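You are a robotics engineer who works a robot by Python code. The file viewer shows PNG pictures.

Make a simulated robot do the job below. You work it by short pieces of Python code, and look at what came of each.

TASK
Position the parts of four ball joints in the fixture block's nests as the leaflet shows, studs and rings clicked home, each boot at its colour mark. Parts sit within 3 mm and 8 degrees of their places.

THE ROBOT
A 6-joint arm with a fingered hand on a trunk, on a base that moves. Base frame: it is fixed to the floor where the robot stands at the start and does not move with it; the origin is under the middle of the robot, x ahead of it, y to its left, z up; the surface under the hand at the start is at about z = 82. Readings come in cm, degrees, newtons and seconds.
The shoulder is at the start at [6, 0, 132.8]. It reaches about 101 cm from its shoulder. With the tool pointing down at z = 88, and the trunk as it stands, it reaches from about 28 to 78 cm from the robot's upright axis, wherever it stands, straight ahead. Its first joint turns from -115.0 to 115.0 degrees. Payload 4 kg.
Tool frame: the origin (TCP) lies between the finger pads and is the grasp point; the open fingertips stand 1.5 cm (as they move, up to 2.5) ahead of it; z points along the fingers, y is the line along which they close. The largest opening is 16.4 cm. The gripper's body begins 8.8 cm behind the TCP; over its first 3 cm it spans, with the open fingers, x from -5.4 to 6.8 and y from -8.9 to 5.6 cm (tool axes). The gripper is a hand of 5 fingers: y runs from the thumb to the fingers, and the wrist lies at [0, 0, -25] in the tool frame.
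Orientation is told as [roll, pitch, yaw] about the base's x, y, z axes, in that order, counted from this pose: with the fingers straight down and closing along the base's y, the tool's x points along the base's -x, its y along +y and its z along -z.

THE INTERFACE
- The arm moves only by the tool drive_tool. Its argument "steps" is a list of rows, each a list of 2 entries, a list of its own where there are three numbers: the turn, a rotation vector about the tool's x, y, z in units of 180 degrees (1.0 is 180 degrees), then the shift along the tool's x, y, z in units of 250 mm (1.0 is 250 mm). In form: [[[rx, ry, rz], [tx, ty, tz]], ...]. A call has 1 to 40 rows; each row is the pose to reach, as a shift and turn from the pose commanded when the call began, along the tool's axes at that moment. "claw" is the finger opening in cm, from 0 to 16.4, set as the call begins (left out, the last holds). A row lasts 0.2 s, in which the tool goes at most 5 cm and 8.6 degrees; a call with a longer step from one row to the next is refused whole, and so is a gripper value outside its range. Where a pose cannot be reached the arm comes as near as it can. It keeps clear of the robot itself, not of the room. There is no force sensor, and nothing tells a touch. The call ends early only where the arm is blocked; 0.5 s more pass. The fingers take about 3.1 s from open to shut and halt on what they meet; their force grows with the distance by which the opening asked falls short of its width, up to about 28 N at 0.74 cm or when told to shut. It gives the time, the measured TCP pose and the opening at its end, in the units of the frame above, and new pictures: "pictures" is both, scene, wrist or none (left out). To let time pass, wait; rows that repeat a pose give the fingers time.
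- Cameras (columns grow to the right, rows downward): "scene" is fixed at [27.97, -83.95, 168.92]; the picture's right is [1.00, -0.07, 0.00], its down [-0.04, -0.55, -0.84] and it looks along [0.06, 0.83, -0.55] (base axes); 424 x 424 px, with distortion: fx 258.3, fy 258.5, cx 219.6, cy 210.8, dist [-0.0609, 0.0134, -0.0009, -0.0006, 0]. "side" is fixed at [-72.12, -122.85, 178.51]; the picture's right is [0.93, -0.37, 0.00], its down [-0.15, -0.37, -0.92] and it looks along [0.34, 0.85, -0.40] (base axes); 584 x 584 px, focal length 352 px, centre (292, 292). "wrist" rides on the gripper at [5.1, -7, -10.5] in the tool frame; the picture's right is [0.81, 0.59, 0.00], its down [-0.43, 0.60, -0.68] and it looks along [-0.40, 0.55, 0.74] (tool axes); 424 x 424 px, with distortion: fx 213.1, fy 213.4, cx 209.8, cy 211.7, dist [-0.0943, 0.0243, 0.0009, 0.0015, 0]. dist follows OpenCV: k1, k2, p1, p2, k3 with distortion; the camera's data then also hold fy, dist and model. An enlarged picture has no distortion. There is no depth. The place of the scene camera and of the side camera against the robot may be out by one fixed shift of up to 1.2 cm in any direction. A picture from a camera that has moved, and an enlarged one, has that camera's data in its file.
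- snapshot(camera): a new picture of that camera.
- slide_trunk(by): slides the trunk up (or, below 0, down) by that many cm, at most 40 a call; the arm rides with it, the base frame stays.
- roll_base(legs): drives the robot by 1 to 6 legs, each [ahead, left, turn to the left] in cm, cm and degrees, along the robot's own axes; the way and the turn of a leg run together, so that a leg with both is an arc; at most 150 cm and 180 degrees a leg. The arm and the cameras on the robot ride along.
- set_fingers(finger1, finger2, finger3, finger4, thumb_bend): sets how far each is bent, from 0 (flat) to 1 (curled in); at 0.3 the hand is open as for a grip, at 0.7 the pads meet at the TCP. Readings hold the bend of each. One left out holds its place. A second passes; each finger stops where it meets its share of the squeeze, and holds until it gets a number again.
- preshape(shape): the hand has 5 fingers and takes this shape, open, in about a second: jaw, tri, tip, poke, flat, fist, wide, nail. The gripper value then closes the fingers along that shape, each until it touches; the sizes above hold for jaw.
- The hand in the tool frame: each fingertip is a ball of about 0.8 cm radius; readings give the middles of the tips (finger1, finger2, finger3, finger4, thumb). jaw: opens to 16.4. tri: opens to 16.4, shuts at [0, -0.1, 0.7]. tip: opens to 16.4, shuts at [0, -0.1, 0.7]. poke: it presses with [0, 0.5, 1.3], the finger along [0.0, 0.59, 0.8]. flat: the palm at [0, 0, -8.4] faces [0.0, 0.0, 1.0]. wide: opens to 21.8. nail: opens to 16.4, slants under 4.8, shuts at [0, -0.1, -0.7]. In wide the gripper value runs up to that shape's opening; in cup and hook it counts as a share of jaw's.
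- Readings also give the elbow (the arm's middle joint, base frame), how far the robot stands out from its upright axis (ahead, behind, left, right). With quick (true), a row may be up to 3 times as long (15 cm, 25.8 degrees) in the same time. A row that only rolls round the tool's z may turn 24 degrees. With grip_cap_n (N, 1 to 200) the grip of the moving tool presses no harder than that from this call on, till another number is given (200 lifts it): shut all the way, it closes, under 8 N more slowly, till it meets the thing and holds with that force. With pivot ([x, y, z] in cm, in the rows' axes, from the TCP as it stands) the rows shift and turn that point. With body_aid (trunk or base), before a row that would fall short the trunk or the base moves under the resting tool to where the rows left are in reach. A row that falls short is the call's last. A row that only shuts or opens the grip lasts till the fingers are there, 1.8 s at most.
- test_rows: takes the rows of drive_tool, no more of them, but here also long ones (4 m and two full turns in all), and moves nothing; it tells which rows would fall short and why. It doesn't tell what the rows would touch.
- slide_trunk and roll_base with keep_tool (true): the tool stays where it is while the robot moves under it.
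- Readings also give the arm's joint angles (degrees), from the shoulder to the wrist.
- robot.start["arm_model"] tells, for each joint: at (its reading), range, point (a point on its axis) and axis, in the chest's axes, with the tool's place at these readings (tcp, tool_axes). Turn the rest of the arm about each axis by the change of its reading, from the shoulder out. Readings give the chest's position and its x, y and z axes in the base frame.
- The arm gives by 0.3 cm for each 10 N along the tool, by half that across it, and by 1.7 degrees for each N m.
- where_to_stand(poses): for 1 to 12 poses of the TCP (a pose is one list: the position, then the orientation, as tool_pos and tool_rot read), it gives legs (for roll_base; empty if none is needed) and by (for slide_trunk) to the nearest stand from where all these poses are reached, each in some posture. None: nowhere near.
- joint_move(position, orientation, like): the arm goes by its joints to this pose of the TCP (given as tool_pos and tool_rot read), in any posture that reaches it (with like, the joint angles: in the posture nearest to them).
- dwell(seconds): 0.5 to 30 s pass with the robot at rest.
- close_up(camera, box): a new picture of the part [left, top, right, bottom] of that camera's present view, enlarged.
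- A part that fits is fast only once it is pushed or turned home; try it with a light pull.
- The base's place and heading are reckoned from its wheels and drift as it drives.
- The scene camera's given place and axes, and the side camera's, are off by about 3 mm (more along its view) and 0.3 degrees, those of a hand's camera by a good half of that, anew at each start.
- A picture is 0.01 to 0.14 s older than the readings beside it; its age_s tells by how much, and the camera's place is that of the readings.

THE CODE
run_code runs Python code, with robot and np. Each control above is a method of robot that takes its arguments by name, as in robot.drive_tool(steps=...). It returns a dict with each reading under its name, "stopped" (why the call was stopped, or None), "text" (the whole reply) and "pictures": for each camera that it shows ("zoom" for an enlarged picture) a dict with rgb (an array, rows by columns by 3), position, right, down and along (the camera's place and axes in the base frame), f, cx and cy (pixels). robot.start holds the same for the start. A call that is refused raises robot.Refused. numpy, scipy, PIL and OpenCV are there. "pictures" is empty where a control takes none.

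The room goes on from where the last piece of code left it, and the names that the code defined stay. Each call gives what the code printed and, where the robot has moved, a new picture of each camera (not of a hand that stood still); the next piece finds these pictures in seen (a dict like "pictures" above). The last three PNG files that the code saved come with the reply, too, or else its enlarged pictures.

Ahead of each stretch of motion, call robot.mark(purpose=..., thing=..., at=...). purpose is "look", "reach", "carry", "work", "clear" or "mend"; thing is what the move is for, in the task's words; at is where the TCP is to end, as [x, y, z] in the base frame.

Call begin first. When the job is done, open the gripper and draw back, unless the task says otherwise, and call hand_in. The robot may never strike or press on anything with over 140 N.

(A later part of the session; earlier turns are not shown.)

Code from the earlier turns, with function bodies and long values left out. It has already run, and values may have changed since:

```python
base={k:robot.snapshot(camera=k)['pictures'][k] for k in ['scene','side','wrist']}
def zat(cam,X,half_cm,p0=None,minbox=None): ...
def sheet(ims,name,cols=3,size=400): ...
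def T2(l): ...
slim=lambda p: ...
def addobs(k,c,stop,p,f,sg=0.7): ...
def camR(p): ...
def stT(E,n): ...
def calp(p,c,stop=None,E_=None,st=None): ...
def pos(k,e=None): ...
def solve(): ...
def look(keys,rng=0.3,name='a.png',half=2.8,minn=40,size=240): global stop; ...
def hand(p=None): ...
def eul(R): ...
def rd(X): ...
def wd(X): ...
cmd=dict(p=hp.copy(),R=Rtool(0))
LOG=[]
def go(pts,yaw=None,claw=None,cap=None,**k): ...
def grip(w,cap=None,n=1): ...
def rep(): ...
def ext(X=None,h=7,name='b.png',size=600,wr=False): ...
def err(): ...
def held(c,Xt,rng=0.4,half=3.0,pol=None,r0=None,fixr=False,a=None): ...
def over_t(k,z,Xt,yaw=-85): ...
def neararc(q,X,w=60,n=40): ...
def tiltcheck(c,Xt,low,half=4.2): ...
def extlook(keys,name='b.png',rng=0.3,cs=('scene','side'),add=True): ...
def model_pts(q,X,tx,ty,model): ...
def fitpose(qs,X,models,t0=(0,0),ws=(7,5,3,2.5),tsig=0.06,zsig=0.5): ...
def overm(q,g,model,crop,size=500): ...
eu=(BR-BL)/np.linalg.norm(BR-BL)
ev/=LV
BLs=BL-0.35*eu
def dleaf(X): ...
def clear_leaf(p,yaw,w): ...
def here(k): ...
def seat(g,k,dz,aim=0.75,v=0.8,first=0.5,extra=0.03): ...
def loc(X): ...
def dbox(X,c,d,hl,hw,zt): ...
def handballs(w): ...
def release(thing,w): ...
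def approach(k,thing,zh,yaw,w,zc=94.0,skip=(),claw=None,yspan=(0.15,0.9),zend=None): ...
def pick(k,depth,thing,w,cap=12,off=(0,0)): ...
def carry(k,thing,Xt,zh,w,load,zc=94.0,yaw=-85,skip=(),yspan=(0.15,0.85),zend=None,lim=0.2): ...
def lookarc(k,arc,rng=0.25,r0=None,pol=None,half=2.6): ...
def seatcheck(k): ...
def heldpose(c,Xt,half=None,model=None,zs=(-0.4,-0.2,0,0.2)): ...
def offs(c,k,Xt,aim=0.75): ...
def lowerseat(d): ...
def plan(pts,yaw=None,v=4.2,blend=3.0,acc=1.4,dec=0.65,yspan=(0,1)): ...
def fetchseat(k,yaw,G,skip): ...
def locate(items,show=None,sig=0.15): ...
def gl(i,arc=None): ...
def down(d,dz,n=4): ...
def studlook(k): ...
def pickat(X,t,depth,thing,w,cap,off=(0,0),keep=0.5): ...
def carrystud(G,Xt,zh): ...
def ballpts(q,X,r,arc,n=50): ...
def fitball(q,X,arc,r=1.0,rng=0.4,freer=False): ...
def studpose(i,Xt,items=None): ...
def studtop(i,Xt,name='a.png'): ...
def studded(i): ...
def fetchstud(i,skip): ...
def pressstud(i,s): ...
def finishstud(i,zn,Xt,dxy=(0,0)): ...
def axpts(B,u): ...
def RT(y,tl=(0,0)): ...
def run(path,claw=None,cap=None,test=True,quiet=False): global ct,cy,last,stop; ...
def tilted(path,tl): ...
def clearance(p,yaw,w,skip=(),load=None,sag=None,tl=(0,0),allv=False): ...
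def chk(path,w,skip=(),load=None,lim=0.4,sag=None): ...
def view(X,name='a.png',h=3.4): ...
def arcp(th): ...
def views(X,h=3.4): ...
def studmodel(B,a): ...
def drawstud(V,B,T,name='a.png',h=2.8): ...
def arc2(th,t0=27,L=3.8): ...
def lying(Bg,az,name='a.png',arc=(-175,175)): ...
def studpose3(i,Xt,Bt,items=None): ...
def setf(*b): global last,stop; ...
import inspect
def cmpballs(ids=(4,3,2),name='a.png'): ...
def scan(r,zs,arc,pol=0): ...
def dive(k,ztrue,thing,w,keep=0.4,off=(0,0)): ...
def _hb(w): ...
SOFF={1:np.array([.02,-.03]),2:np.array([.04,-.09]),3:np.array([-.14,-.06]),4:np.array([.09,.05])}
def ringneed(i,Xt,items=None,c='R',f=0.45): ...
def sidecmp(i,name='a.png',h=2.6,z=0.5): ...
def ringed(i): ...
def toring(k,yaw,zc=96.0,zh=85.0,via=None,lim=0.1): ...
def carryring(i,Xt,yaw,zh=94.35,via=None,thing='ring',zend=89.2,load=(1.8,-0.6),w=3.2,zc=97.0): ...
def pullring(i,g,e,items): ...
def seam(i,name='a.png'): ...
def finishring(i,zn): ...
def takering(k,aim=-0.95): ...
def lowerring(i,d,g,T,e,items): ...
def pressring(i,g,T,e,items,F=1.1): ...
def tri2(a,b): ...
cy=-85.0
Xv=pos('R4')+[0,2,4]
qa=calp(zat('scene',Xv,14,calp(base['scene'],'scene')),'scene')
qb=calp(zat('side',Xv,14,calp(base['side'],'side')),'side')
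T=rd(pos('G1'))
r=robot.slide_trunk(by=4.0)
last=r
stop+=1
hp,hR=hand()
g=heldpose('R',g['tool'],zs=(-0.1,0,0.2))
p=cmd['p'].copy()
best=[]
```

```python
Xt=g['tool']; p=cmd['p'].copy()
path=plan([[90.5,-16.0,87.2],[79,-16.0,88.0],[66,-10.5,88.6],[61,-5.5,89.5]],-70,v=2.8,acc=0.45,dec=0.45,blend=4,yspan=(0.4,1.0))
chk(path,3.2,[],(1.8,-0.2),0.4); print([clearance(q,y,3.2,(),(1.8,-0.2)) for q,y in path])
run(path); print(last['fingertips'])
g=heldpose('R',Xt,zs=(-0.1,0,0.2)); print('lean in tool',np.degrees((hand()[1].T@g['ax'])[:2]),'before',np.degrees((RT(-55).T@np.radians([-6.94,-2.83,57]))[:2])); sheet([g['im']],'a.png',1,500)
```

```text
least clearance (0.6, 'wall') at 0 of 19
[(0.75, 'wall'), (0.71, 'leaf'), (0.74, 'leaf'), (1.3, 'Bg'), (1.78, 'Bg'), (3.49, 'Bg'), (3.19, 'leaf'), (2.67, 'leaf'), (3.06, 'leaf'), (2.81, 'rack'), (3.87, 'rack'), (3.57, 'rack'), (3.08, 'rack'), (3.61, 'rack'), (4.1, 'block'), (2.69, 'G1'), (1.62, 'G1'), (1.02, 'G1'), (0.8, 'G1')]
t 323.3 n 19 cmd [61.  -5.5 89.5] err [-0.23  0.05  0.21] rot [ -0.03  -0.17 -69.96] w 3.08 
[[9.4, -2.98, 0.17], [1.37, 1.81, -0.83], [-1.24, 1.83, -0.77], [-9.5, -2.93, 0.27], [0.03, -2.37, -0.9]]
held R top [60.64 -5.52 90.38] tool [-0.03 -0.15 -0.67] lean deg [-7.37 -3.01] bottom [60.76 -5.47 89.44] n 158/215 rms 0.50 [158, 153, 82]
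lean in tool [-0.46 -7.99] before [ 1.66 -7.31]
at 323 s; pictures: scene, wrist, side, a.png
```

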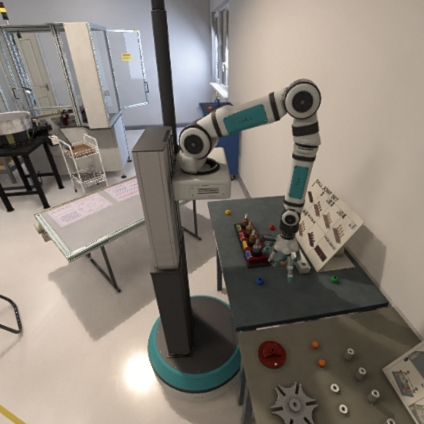

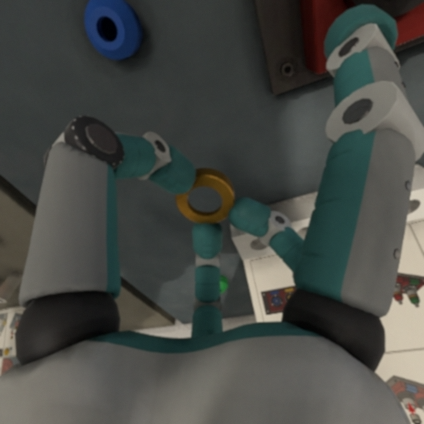

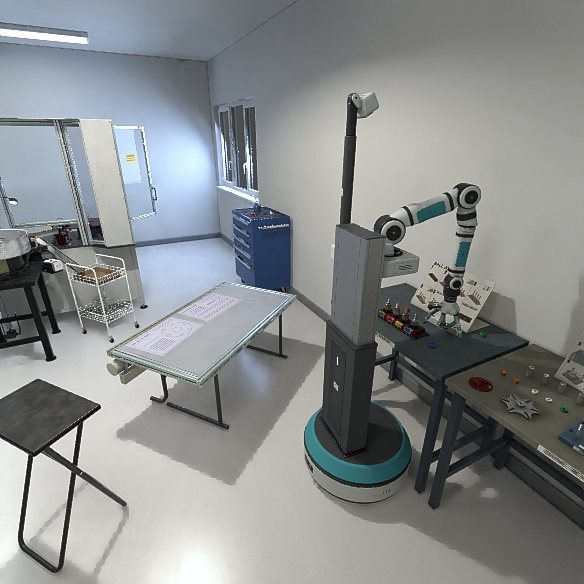

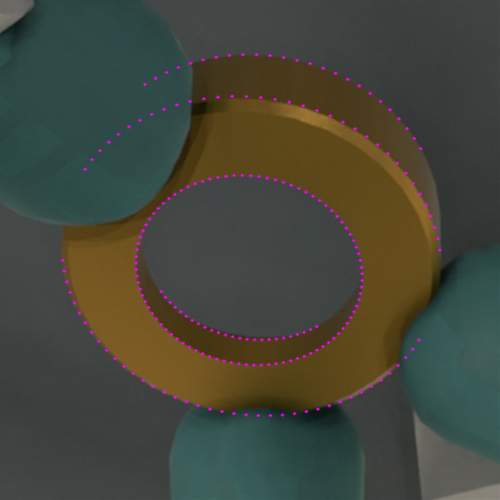

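```python
Xt=g['tool']; t=over_t('G1',94.9,Xt+[0,0.05,0],-73)+[0.12,0.0,0]+np.r_[SOFF[1],0]; p=cmd['p'].copy()
path=plan([[p[0],p[1]+0.3,96.8],[t[0],t[1],97.2],t],-73,v=2.6,acc=0.45,dec=0.45,blend=3.5)
chk(path,3.2,['G1'],(1.8,-0.2),0.4); print([clearance(q,y,3.2,(),(1.8,-0.2)) for q,y in path])
run(path); print(last['fingertips'])
d,g,T,e=ringneed(1,Xt,[gl(1,(-80,110)),(pos('G2')+[0,0,0.95],1.07,(-100,100),0)]); Xt=g['tool']; sheet([g['im']],'a.png',1,500); view(g['X']-[0,0,1.5],'b.png',4)
```

```text
least clearance (2.83, 'G2') at 9 of 14
[(1.02, 'G1'), (1.13, 'G1'), (1.44, 'G1'), (1.48, 'G1'), (2.26, 'G1'), (2.43, 'G1'), (1.64, 'G1'), (2.13, 'G1'), (3.02, 'G2'), (2.89, 'G2'), (2.6, 'G1'), (1.75, 'G1'), (1.0, 'G1'), (0.68, 'G1')]
t 326.3 n 14 cmd [52.27  6.46 94.9 ] err [0.02 0.11 0.07] rot [  0.16  -0.2  -73.29] w 3.11 
[[9.4, -2.98, 0.17], [1.37, 1.81, -0.83], [-1.38, 1.83, -0.65], [-9.5, -2.93, 0.27], [0.03, -2.37, -0.9]]
locate [ 0.24  0.07 -0.09] [(51, 3.64), (55, 1.0)]
held R top [52.16  6.47 95.61] tool [-0.07 -0.15 -0.65] lean deg [-7.42 -4.78] bottom [52.29  6.55 94.68] n 134/215 rms 0.42 [134, 114]
need [ 0.08 -0.  ] bottom over housing 5.56 true err [-0.21  0.04  0.16]
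at 326 s; pictures: scene, wrist, side, c.png, a.png, b.png
```

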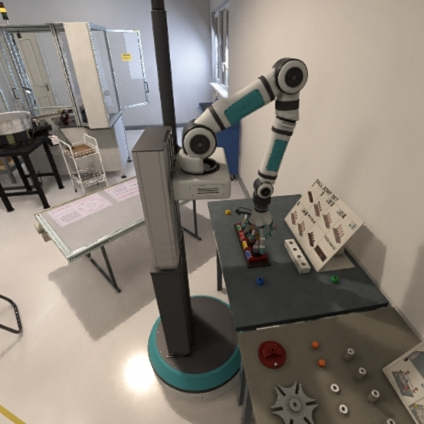

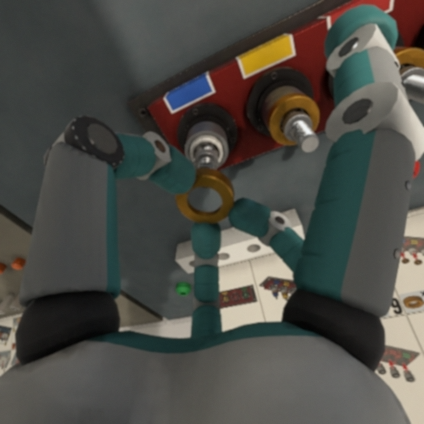

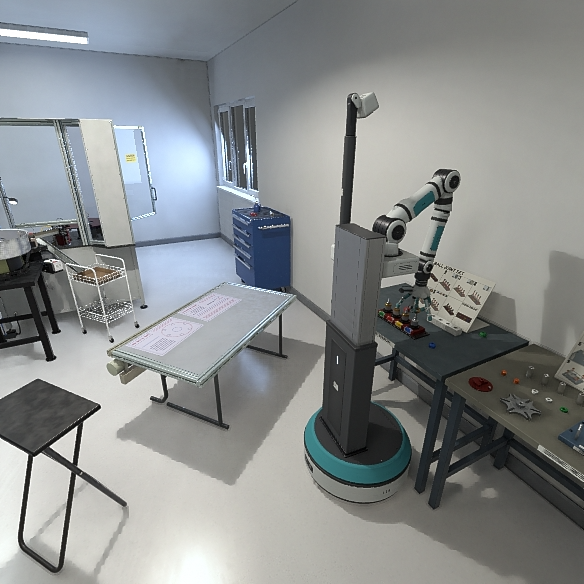

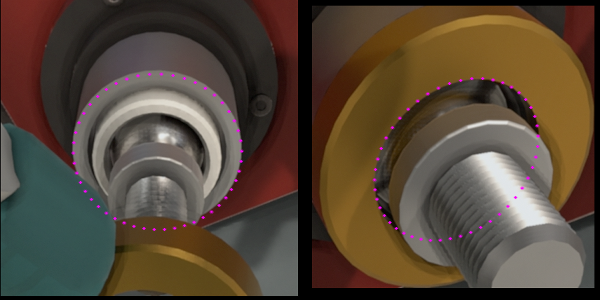

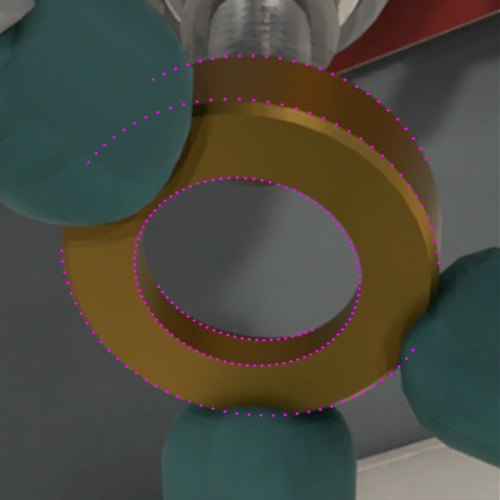

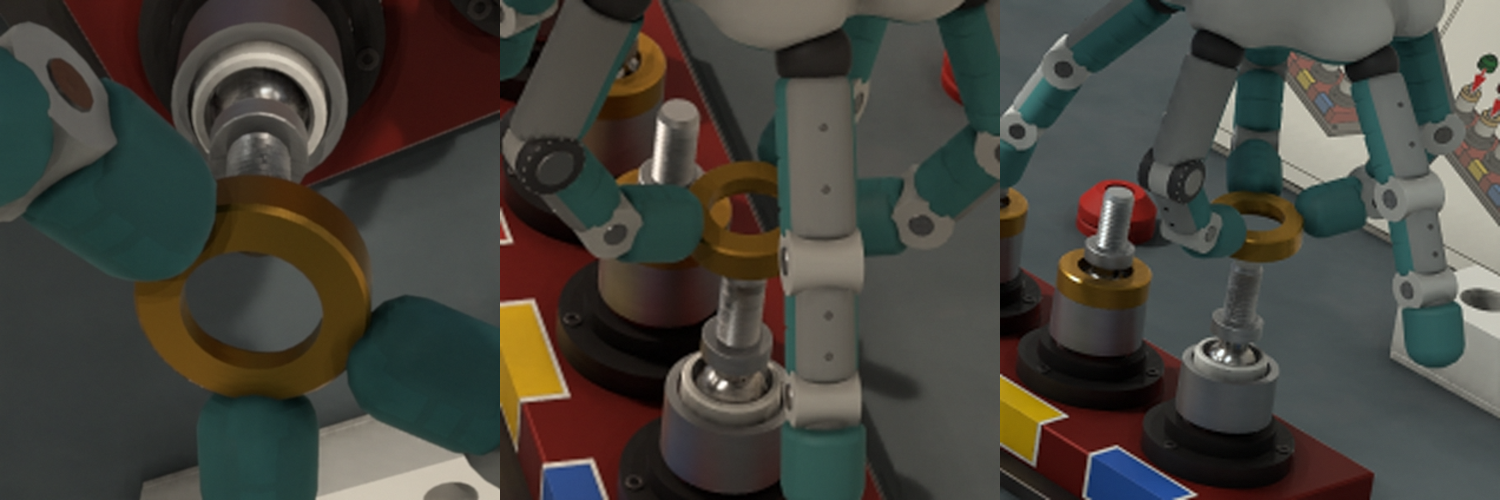

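```python
d,g,T,e=ringneed(1,Xt,[gl(1,(-80,110))])
lowerring(1,d,g,T,e,[gl(1,(-50,70))])
it=[(pos('N1')-[0,0,0.75],2.9,(-60,60),0)]
g=heldpose('R',g['tool']-[0,0,0.1],zs=(-0.1,0.1)); print(g['X']-rd(pos('G1')),err()); sidecmp(1,'b.png'); sheet([g['im']],'a.png',1,500)
```

```text
locate [ 0.15  0.1  -0.04] [(51, 0.17)]
held R top [52.17  6.46 95.61] tool [-0.07 -0.15 -0.65] lean deg [-7.39 -4.86] bottom [52.29  6.55 94.67] n 120/215 rms 0.46 [120, 109]
need [-0.02  0.02] bottom over housing 5.50 true err [-0.12  0.01  0.1 ]
t 328.0 n 6 cmd [52.24  6.49 91.35] err [-0.11  0.09  0.04] rot [  0.06  -0.17 -73.15] w 3.11 
locate [-0.05  0.06 -0.06] [(26, 0.22)]
held R top [52.11  6.42 91.84] tool [-0.14 -0.07 -0.45] lean deg [-3.33 -2.08] bottom [52.16  6.46 90.89] n 93/215 rms 0.59 [93]
need [-0.04  0.02] gap 1.94 true err [-0.06  0.04  0.11] [[9.4, -2.98, 0.17], [1.37, 1.81, -0.83], [-1.38, 1.83, -0.65], [-9.5, -2.93, 0.27], [0.03, -2.37, -0.9]]
t 329.5 n 6 cmd [52.22  6.52 89.61] err [-0.05  0.08  0.15] rot [  0.06  -0.2  -73.11] w 3.16 
[[9.4, -2.98, 0.17], [1.26, 1.91, -0.83], [-1.39, 1.76, -0.8], [-9.5, -2.93, 0.27], [0.03, -2.37, -0.9]]
held R top [52.07  6.52 90.39] tool [-0.05 -0.12 -0.62] lean deg [-6.06 -0.75] bottom [52.17  6.53 89.44] n 115/215 rms 0.39 [115, 90]
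[0.03 0.08 1.18] [-0.05  0.08  0.15]
at 330 s; pictures: scene, wrist, side, c.png, b.png, a.png
```

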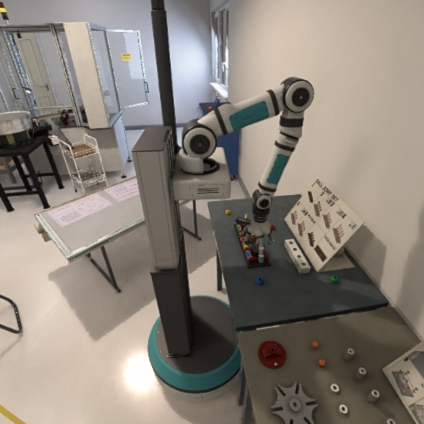

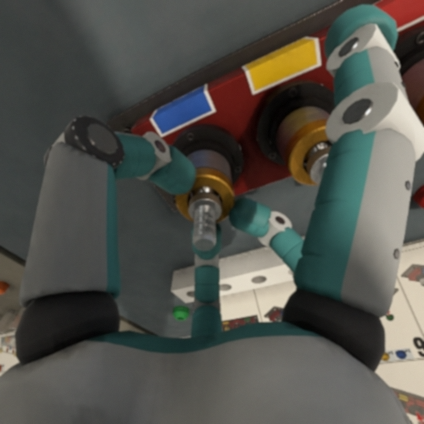

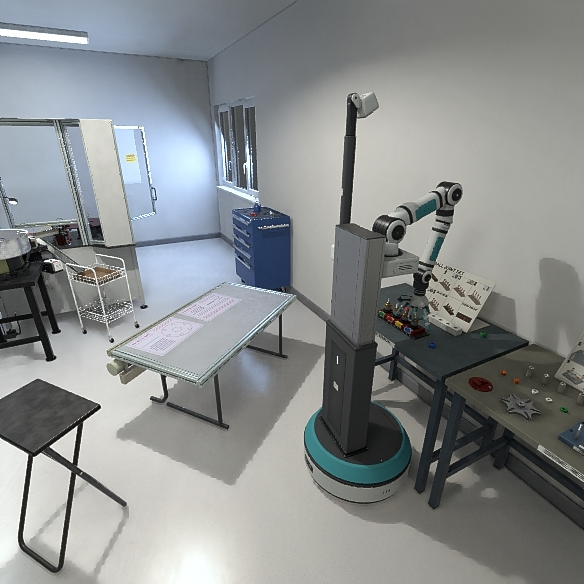

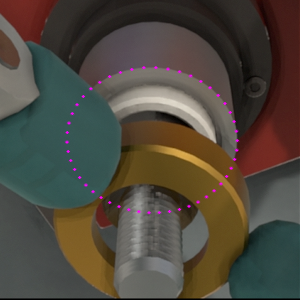

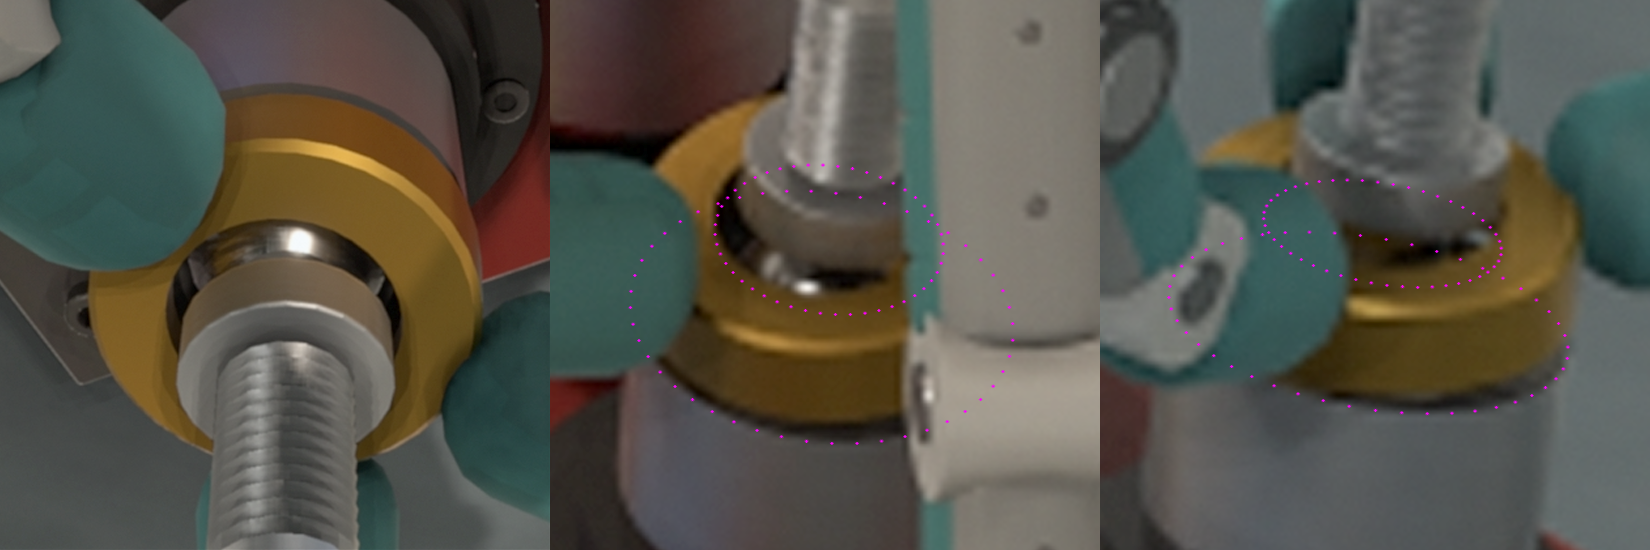

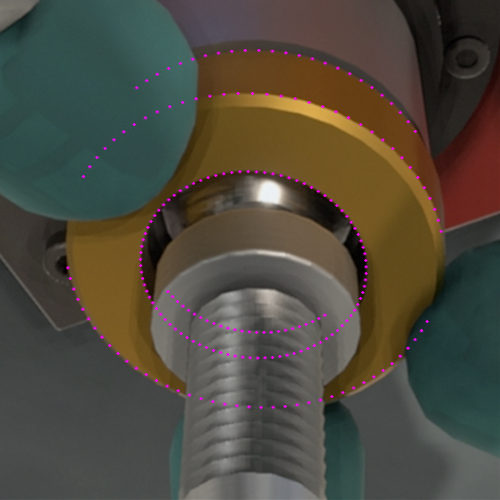

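```python
p=cmd['p'].copy(); robot.mark(purpose='work',thing='ring',at=(p-[0,0,0.6]).tolist())
run([(p+[-0.02,-0.02,z],cy) for z in (-0.2,-0.42,-0.55)]); print(last['fingertips'])
g=heldpose('R',g['tool']-[0,0,0.15],zs=(-0.1,0.1)); print(g['X']-rd(pos('G1')),err()); sidecmp(1,'b.png'); sheet([g['im']],'a.png',1,500)
```

```text
t 330.4 n 3 cmd [52.2   6.5  89.06] err [-0.06  0.11  0.35] rot [  0.02  -0.09 -73.17] w 3.3 
[[9.4, -2.98, 0.17], [1.35, 1.93, -0.66], [-1.38, 1.91, -0.81], [-9.5, -2.93, 0.27], [-0.08, -2.26, -1.01]]
held R top [52.1   6.54 90.19] tool [-0.06 -0.06 -0.78] lean deg [1.13 0.21] bottom [52.09  6.53 89.24] n 98/215 rms 0.56 [92, 98]
[0.06 0.1  0.98] [-0.06  0.11  0.35]
at 330 s; pictures: scene, wrist, side, b.png, a.png
```

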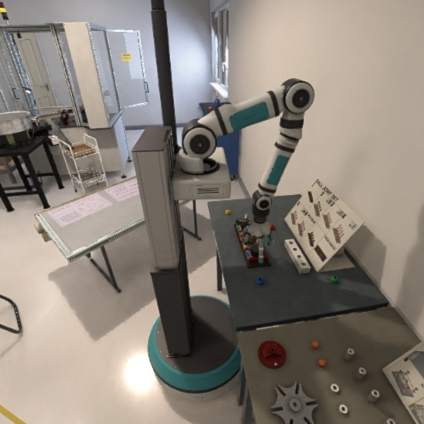

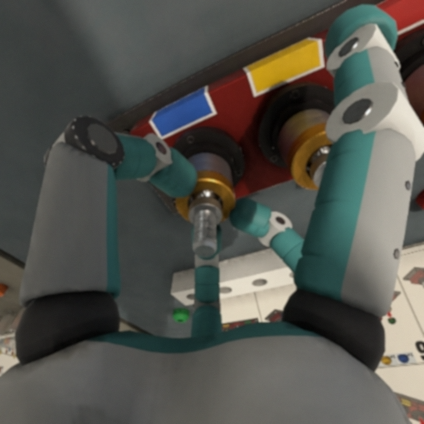

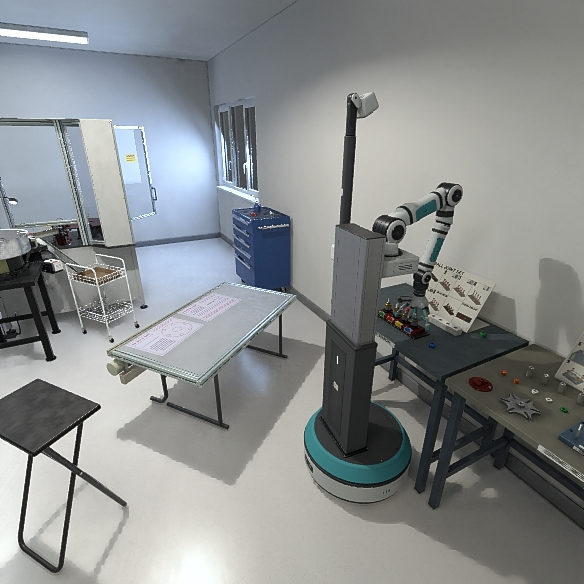

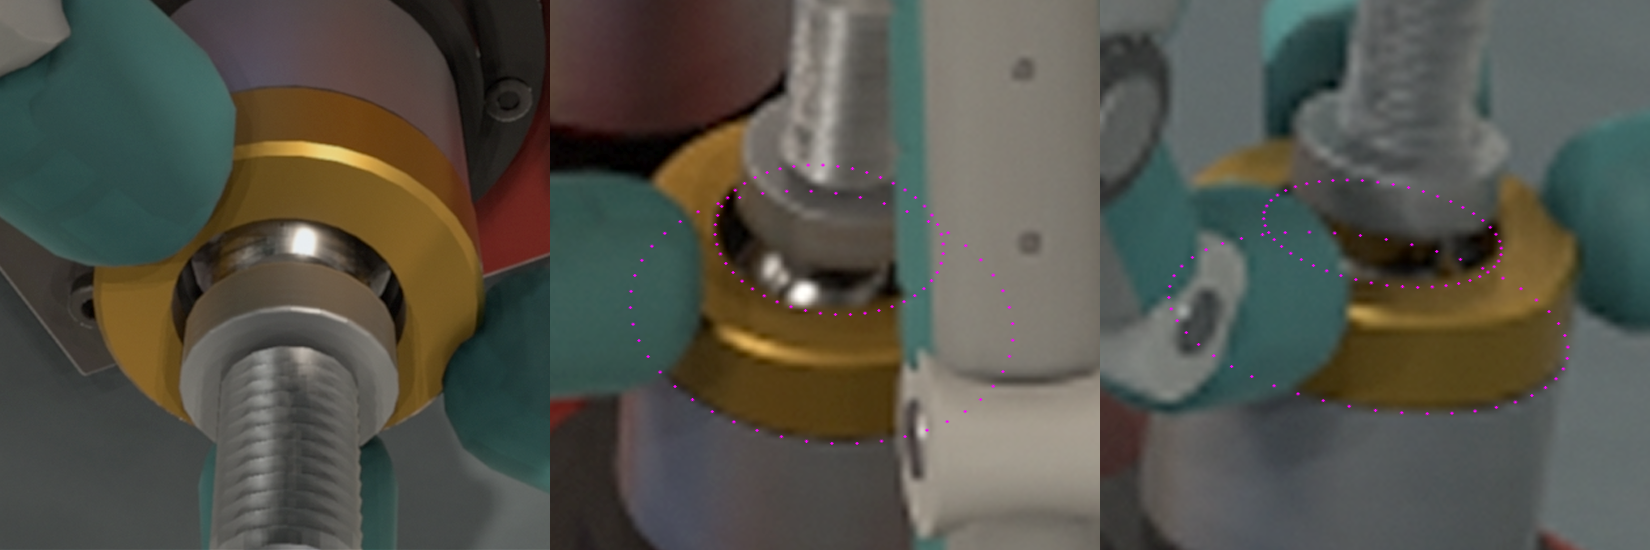

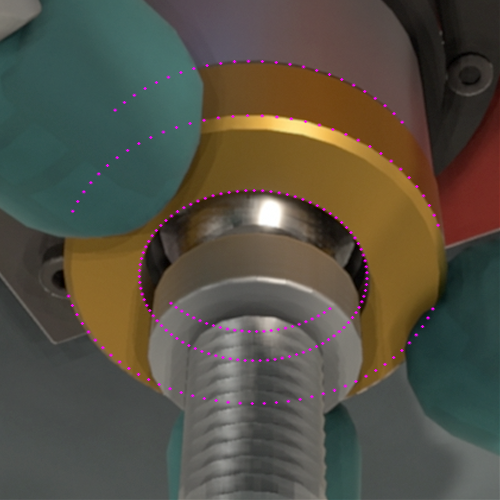

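```python
p=cmd['p'].copy()
run([(p+[0,0,-z*0.85],cy) for z in (0.1,0.35,0.65,0.88,1.0)],0,20); print(last['fingertips'])
g=heldpose('R',g['tool']-[0,0,0.2],zs=(-0.1,0.1)); print(g['X']-rd(pos('G1')),err()); sidecmp(1,'b.png'); seam(1)
```

```text
t 331.8 n 5 cmd [52.2   6.5  88.21] err [-0.28 -0.04  0.73] rot [ -0.21  -0.17 -73.2 ] w 3.66 
[[10.51, -3.4, -0.43], [1.43, 1.97, -0.78], [-1.38, 1.91, -0.81], [-10.48, -3.42, -0.4], [0.02, -2.32, -1.18]]
held R top [51.94  6.45 90.12] tool [-0.01  0.01 -1.18] lean deg [-0.59 -0.42] bottom [51.94  6.46 89.17] n 120/215 rms 0.47 [120, 110]
[-0.11  0.02  0.91] [-0.28 -0.04  0.73]
at 332 s; pictures: scene, wrist, side, b.png, a.png
```

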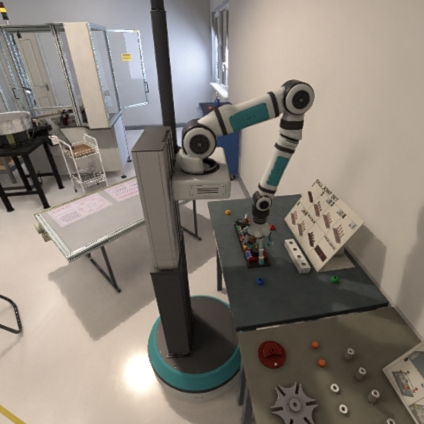

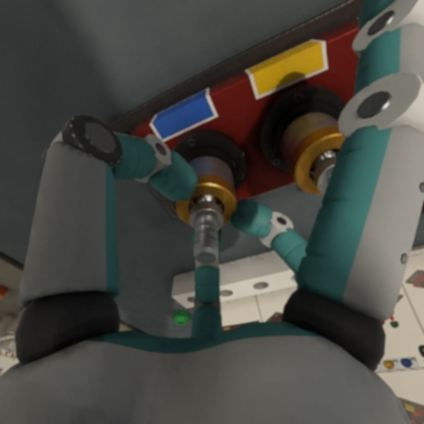

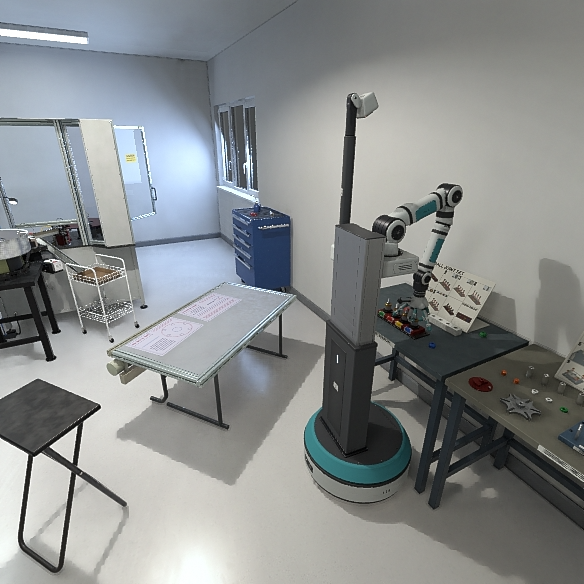

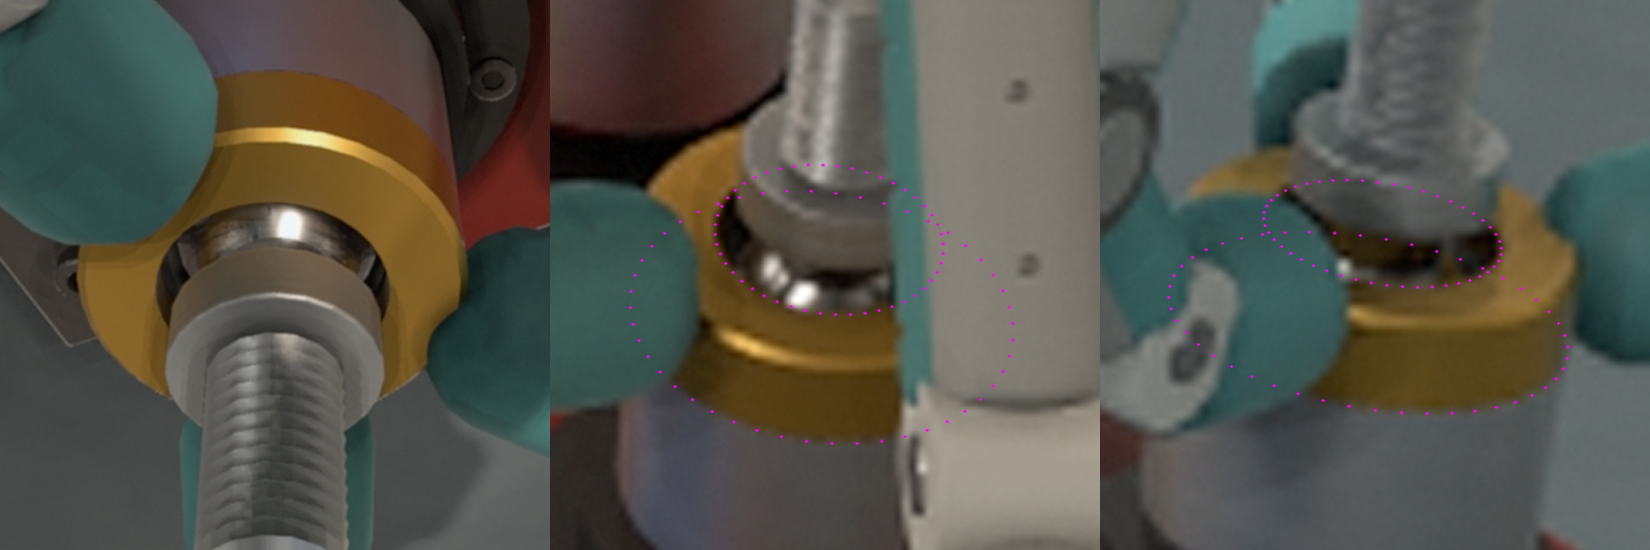

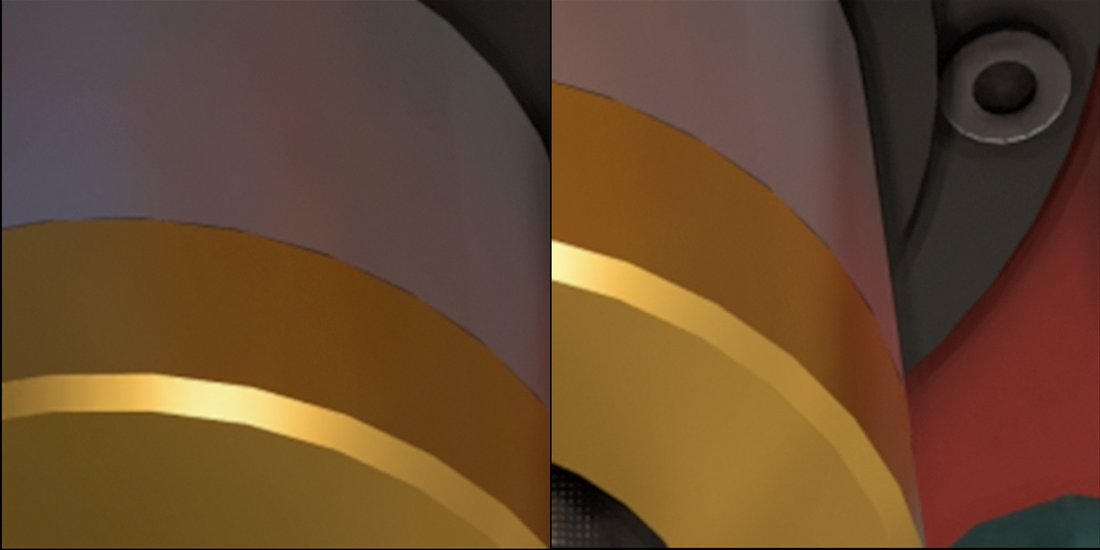

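```python
p=cmd['p'].copy(); zn=89.08
run([(np.r_[p[:2],z],cy) for z in (zn-0.25,zn+0.2,zn+0.48)],0,10); print(last['fingertips'])
g=heldpose('R',g['tool']+[0,0,0.3],zs=(-0.1,0.1)); print(g['X']-rd(pos('G1')),err()); sidecmp(1,'b.png',h=3.4,z=-0.6); seam(1)
```

```text
t 332.9 n 3 cmd [52.2   6.5  89.56] err [0.01 0.13 0.14] rot [  0.16  -0.13 -73.2 ] w 3.08 
[[10.21, -3.31, -0.22], [1.33, 1.82, -0.85], [-1.23, 1.82, -0.85], [-10.07, -3.26, -0.2], [-0.03, -2.31, -0.83]]
held R top [52.11  6.62 90.19] tool [ 0.01 -0.1  -0.49] lean deg [-0.35 -0.14] bottom [52.11  6.62 89.24] n 115/215 rms 0.47 [59, 115]
[0.07 0.19 0.98] [0.01 0.13 0.14]
at 333 s; pictures: scene, wrist, side, b.png, a.png
```

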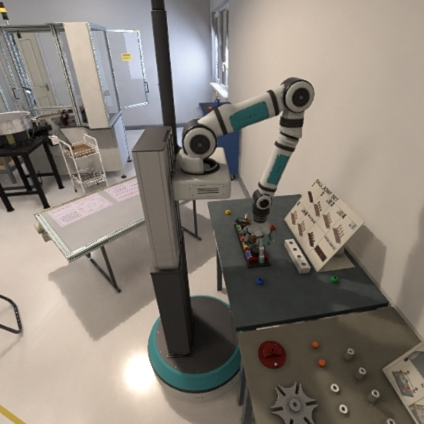

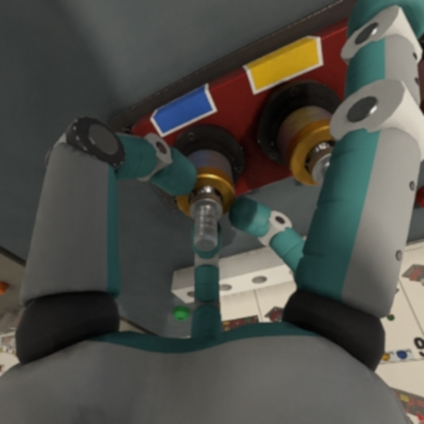

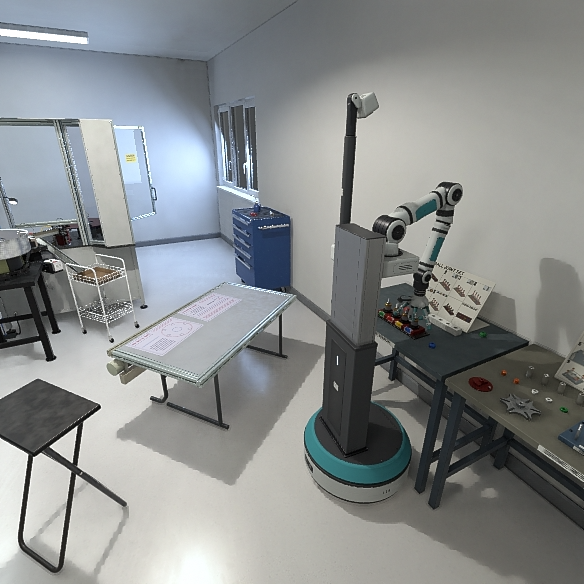

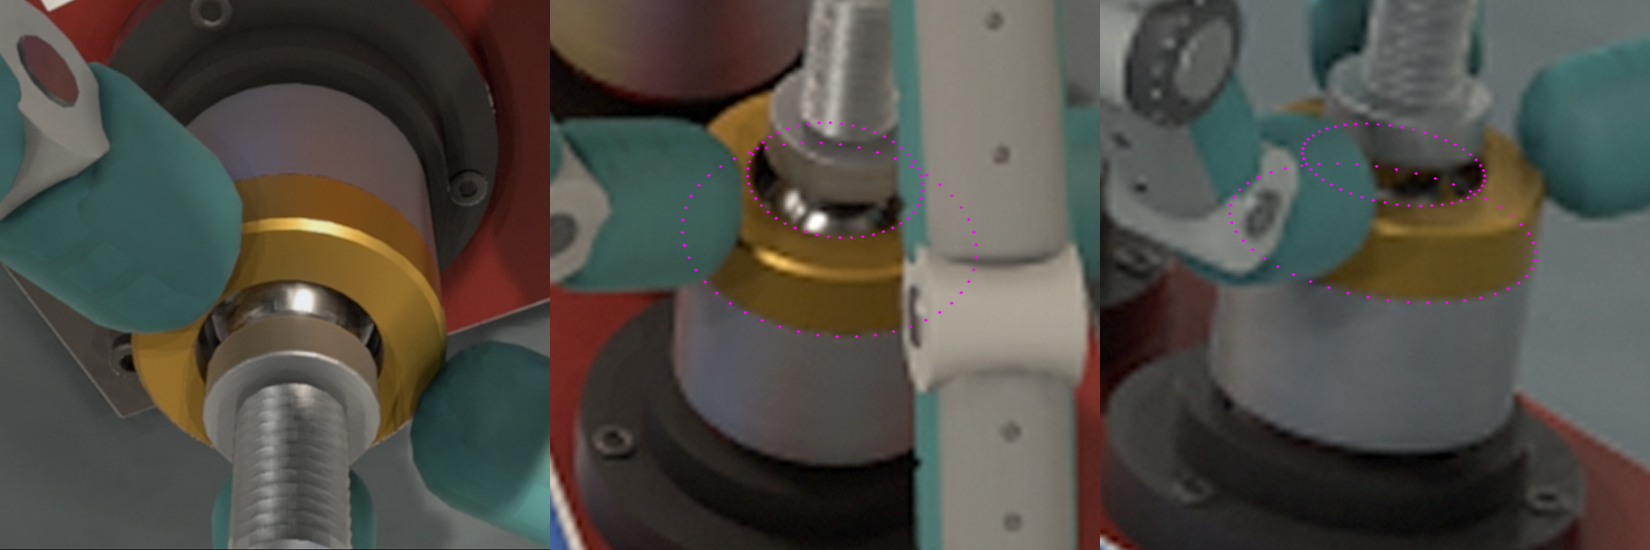

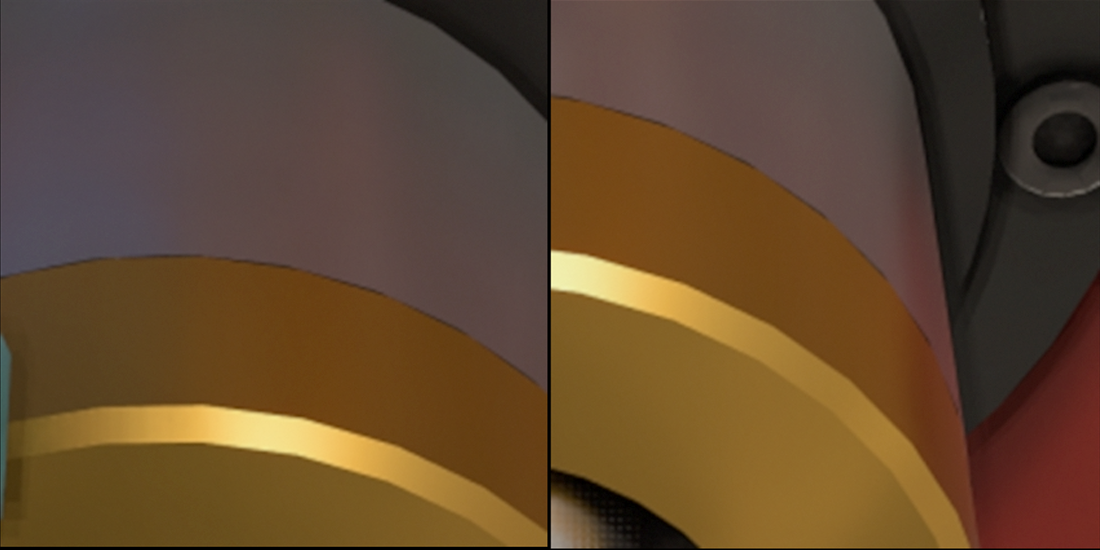

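```python
p=cmd['p'].copy(); p[:2]+=[0.0,-0.03]; robot.mark(purpose='work',thing='ring',at=[p[0],p[1],89.5])
run([(np.r_[p[:2],z],cy) for z in (89.5,89.25,89.05,88.98)],4.0)
r=grip(0,cap=12); print(r['fingertips'])
g=heldpose('R',np.array([0,-0.1,-1.05]),zs=(-0.1,0.1)); z0=g['X'][2]
run([(np.r_[p[:2],z],cy) for z in (89.2,89.45)]); print(last['fingertips'])
g=heldpose('R',g['tool'],zs=(-0.1,0.1)); print(g['X']-rd(pos('G1')),err(),g['X'][2]-z0); sidecmp(1,'b.png',h=3.4,z=-0.6); seam(1)
```

```text
t 334.7 n 4 cmd [52.2   6.47 88.98] err [-0.09  0.09  0.16] rot [  0.15  -0.1  -73.2 ] w 4.01 
t 336.0 n 1 cmd [52.2   6.47 88.98] err [-0.11  0.12  0.1 ] rot [  0.04  -0.15 -73.14] w 3.19 
[[10.23, -3.25, -0.19], [1.39, 1.87, -0.73], [-1.37, 1.92, -0.83], [-10.35, -3.38, -0.31], [-0.01, -2.32, -0.84]]
held R top [52.09  6.62 90.22] tool [ 0.02  0.01 -1.14] lean deg [-0.25  0.92] bottom [52.1   6.6  89.27] n 124/215 rms 0.47 [124, 124]
t 336.8 n 2 cmd [52.2   6.47 89.45] err [-0.15  0.12 -0.05] rot [  0.16  -0.19 -73.18] w 3.12 
[[9.63, -3.08, 0.12], [1.39, 1.87, -0.73], [-1.37, 1.92, -0.83], [-9.33, -3.05, 0.51], [-0.01, -2.32, -0.84]]
held R top [52.06  6.66 90.37] tool [ 0.07  0.03 -0.97] lean deg [0.3  1.33] bottom [52.05  6.64 89.42] n 117/215 rms 0.44 [117, 117]
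[0.01 0.23 1.16] [-0.15  0.12 -0.05] 0.1508899751735271
at 337 s; pictures: scene, wrist, side, b.png, a.png
```

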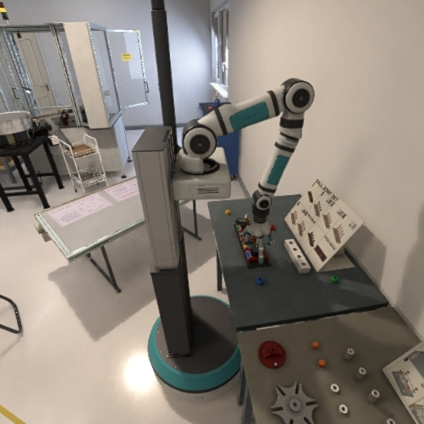

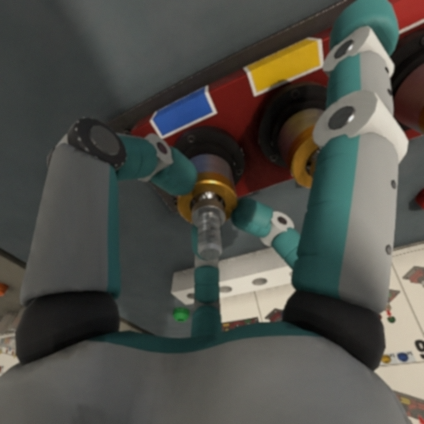

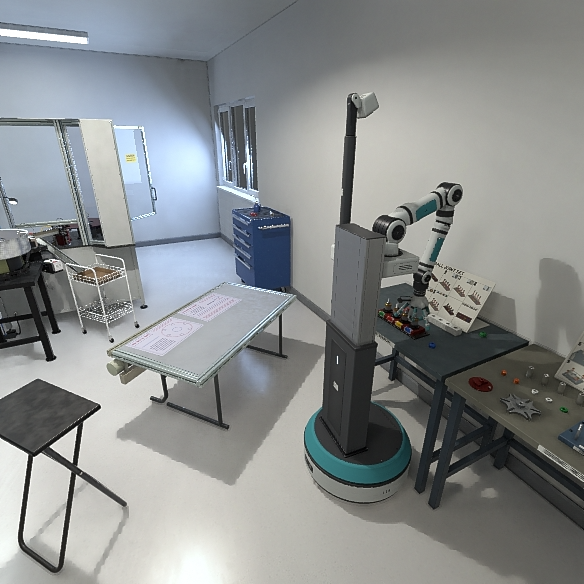

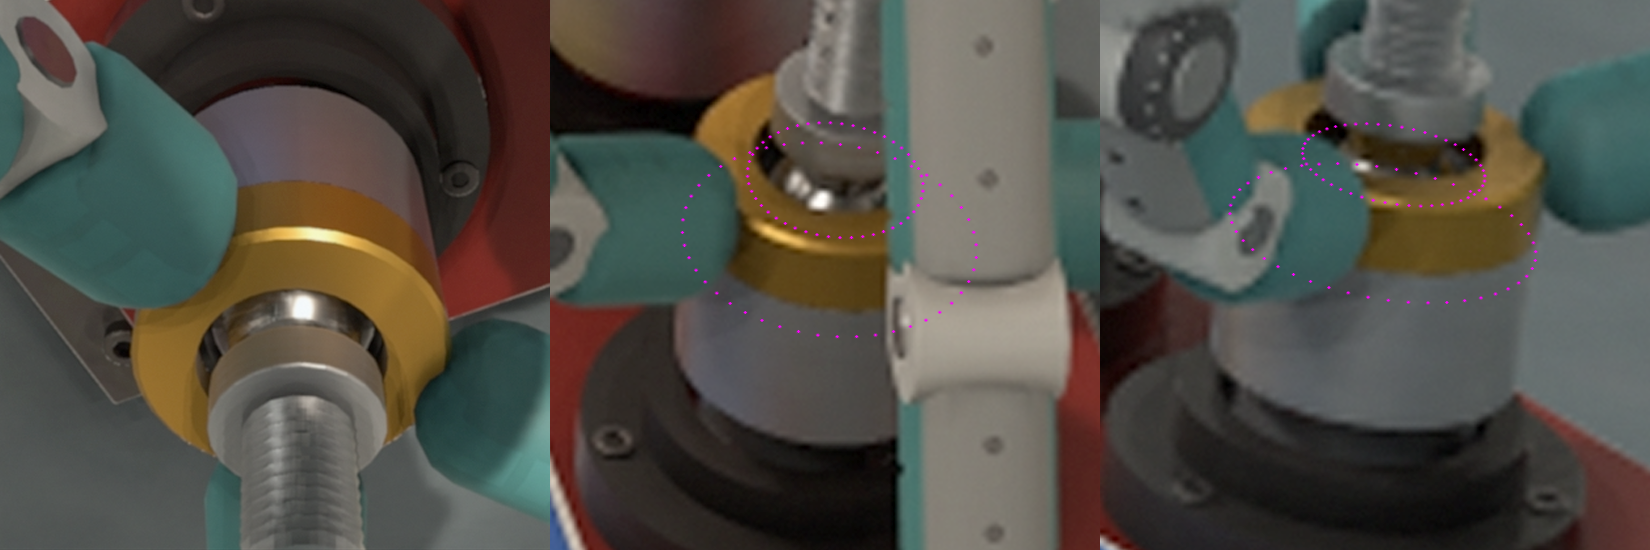

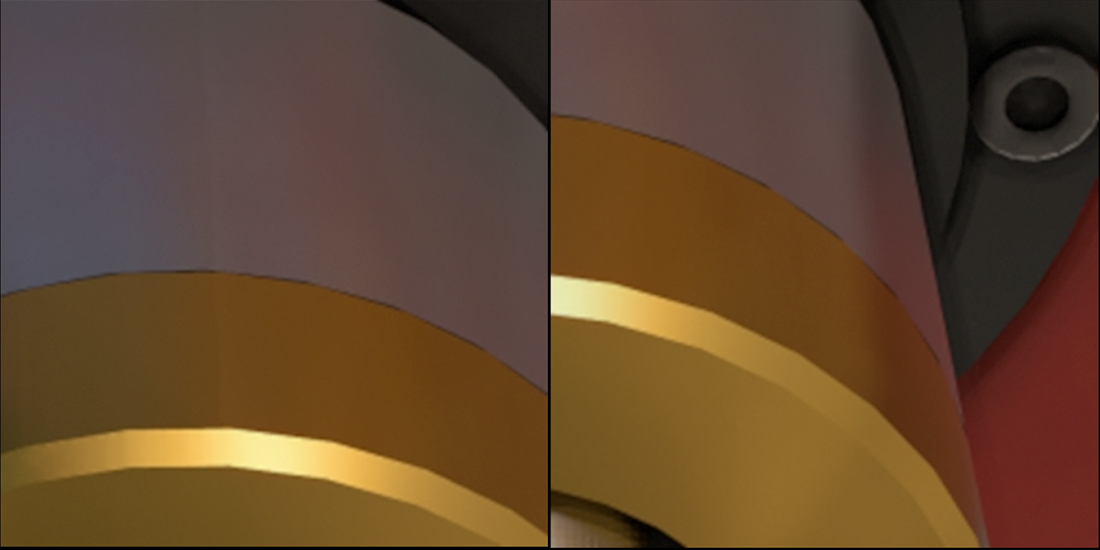

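```python
p=cmd['p'].copy(); run([(np.r_[p[:2]+[0,-0.04],z],cy) for z in (89.15,88.95)])
release('ring',4.6); ringed(1); sidecmp(1,'c.png',h=3.4,z=0.6)
Lp=lambda u,v: BLs+eu*u+ev*v
ims=[]
for (u,v) in ((15.5,6.5),(26,6.5),(36,6.5)):
    q=calp(zat('side',Lp(u,v),7.5,calp(base['side'],'side')),'side'); ims.append(q)
for (u,v) in ((15.5,6.5),(26,6.5),(36,6.5)):
    q=calp(zat('scene',Lp(u,v),7.5,calp(base['scene'],'scene')),'scene'); ims.append(q)
sheet(ims,'a.png',3,560)
```

```text
t 337.4 n 2 cmd [52.2   6.43 88.95] err [0.04 0.18 0.3 ] rot [  0.19  -0.09 -73.27] w 3.16 
t 339.3 n 1 cmd [52.2   6.43 88.95] err [0.04 0.2  0.16] rot [  0.2   -0.1  -73.15] w 4.75
at 339 s; pictures: scene, wrist, side, c.png, a.png
```

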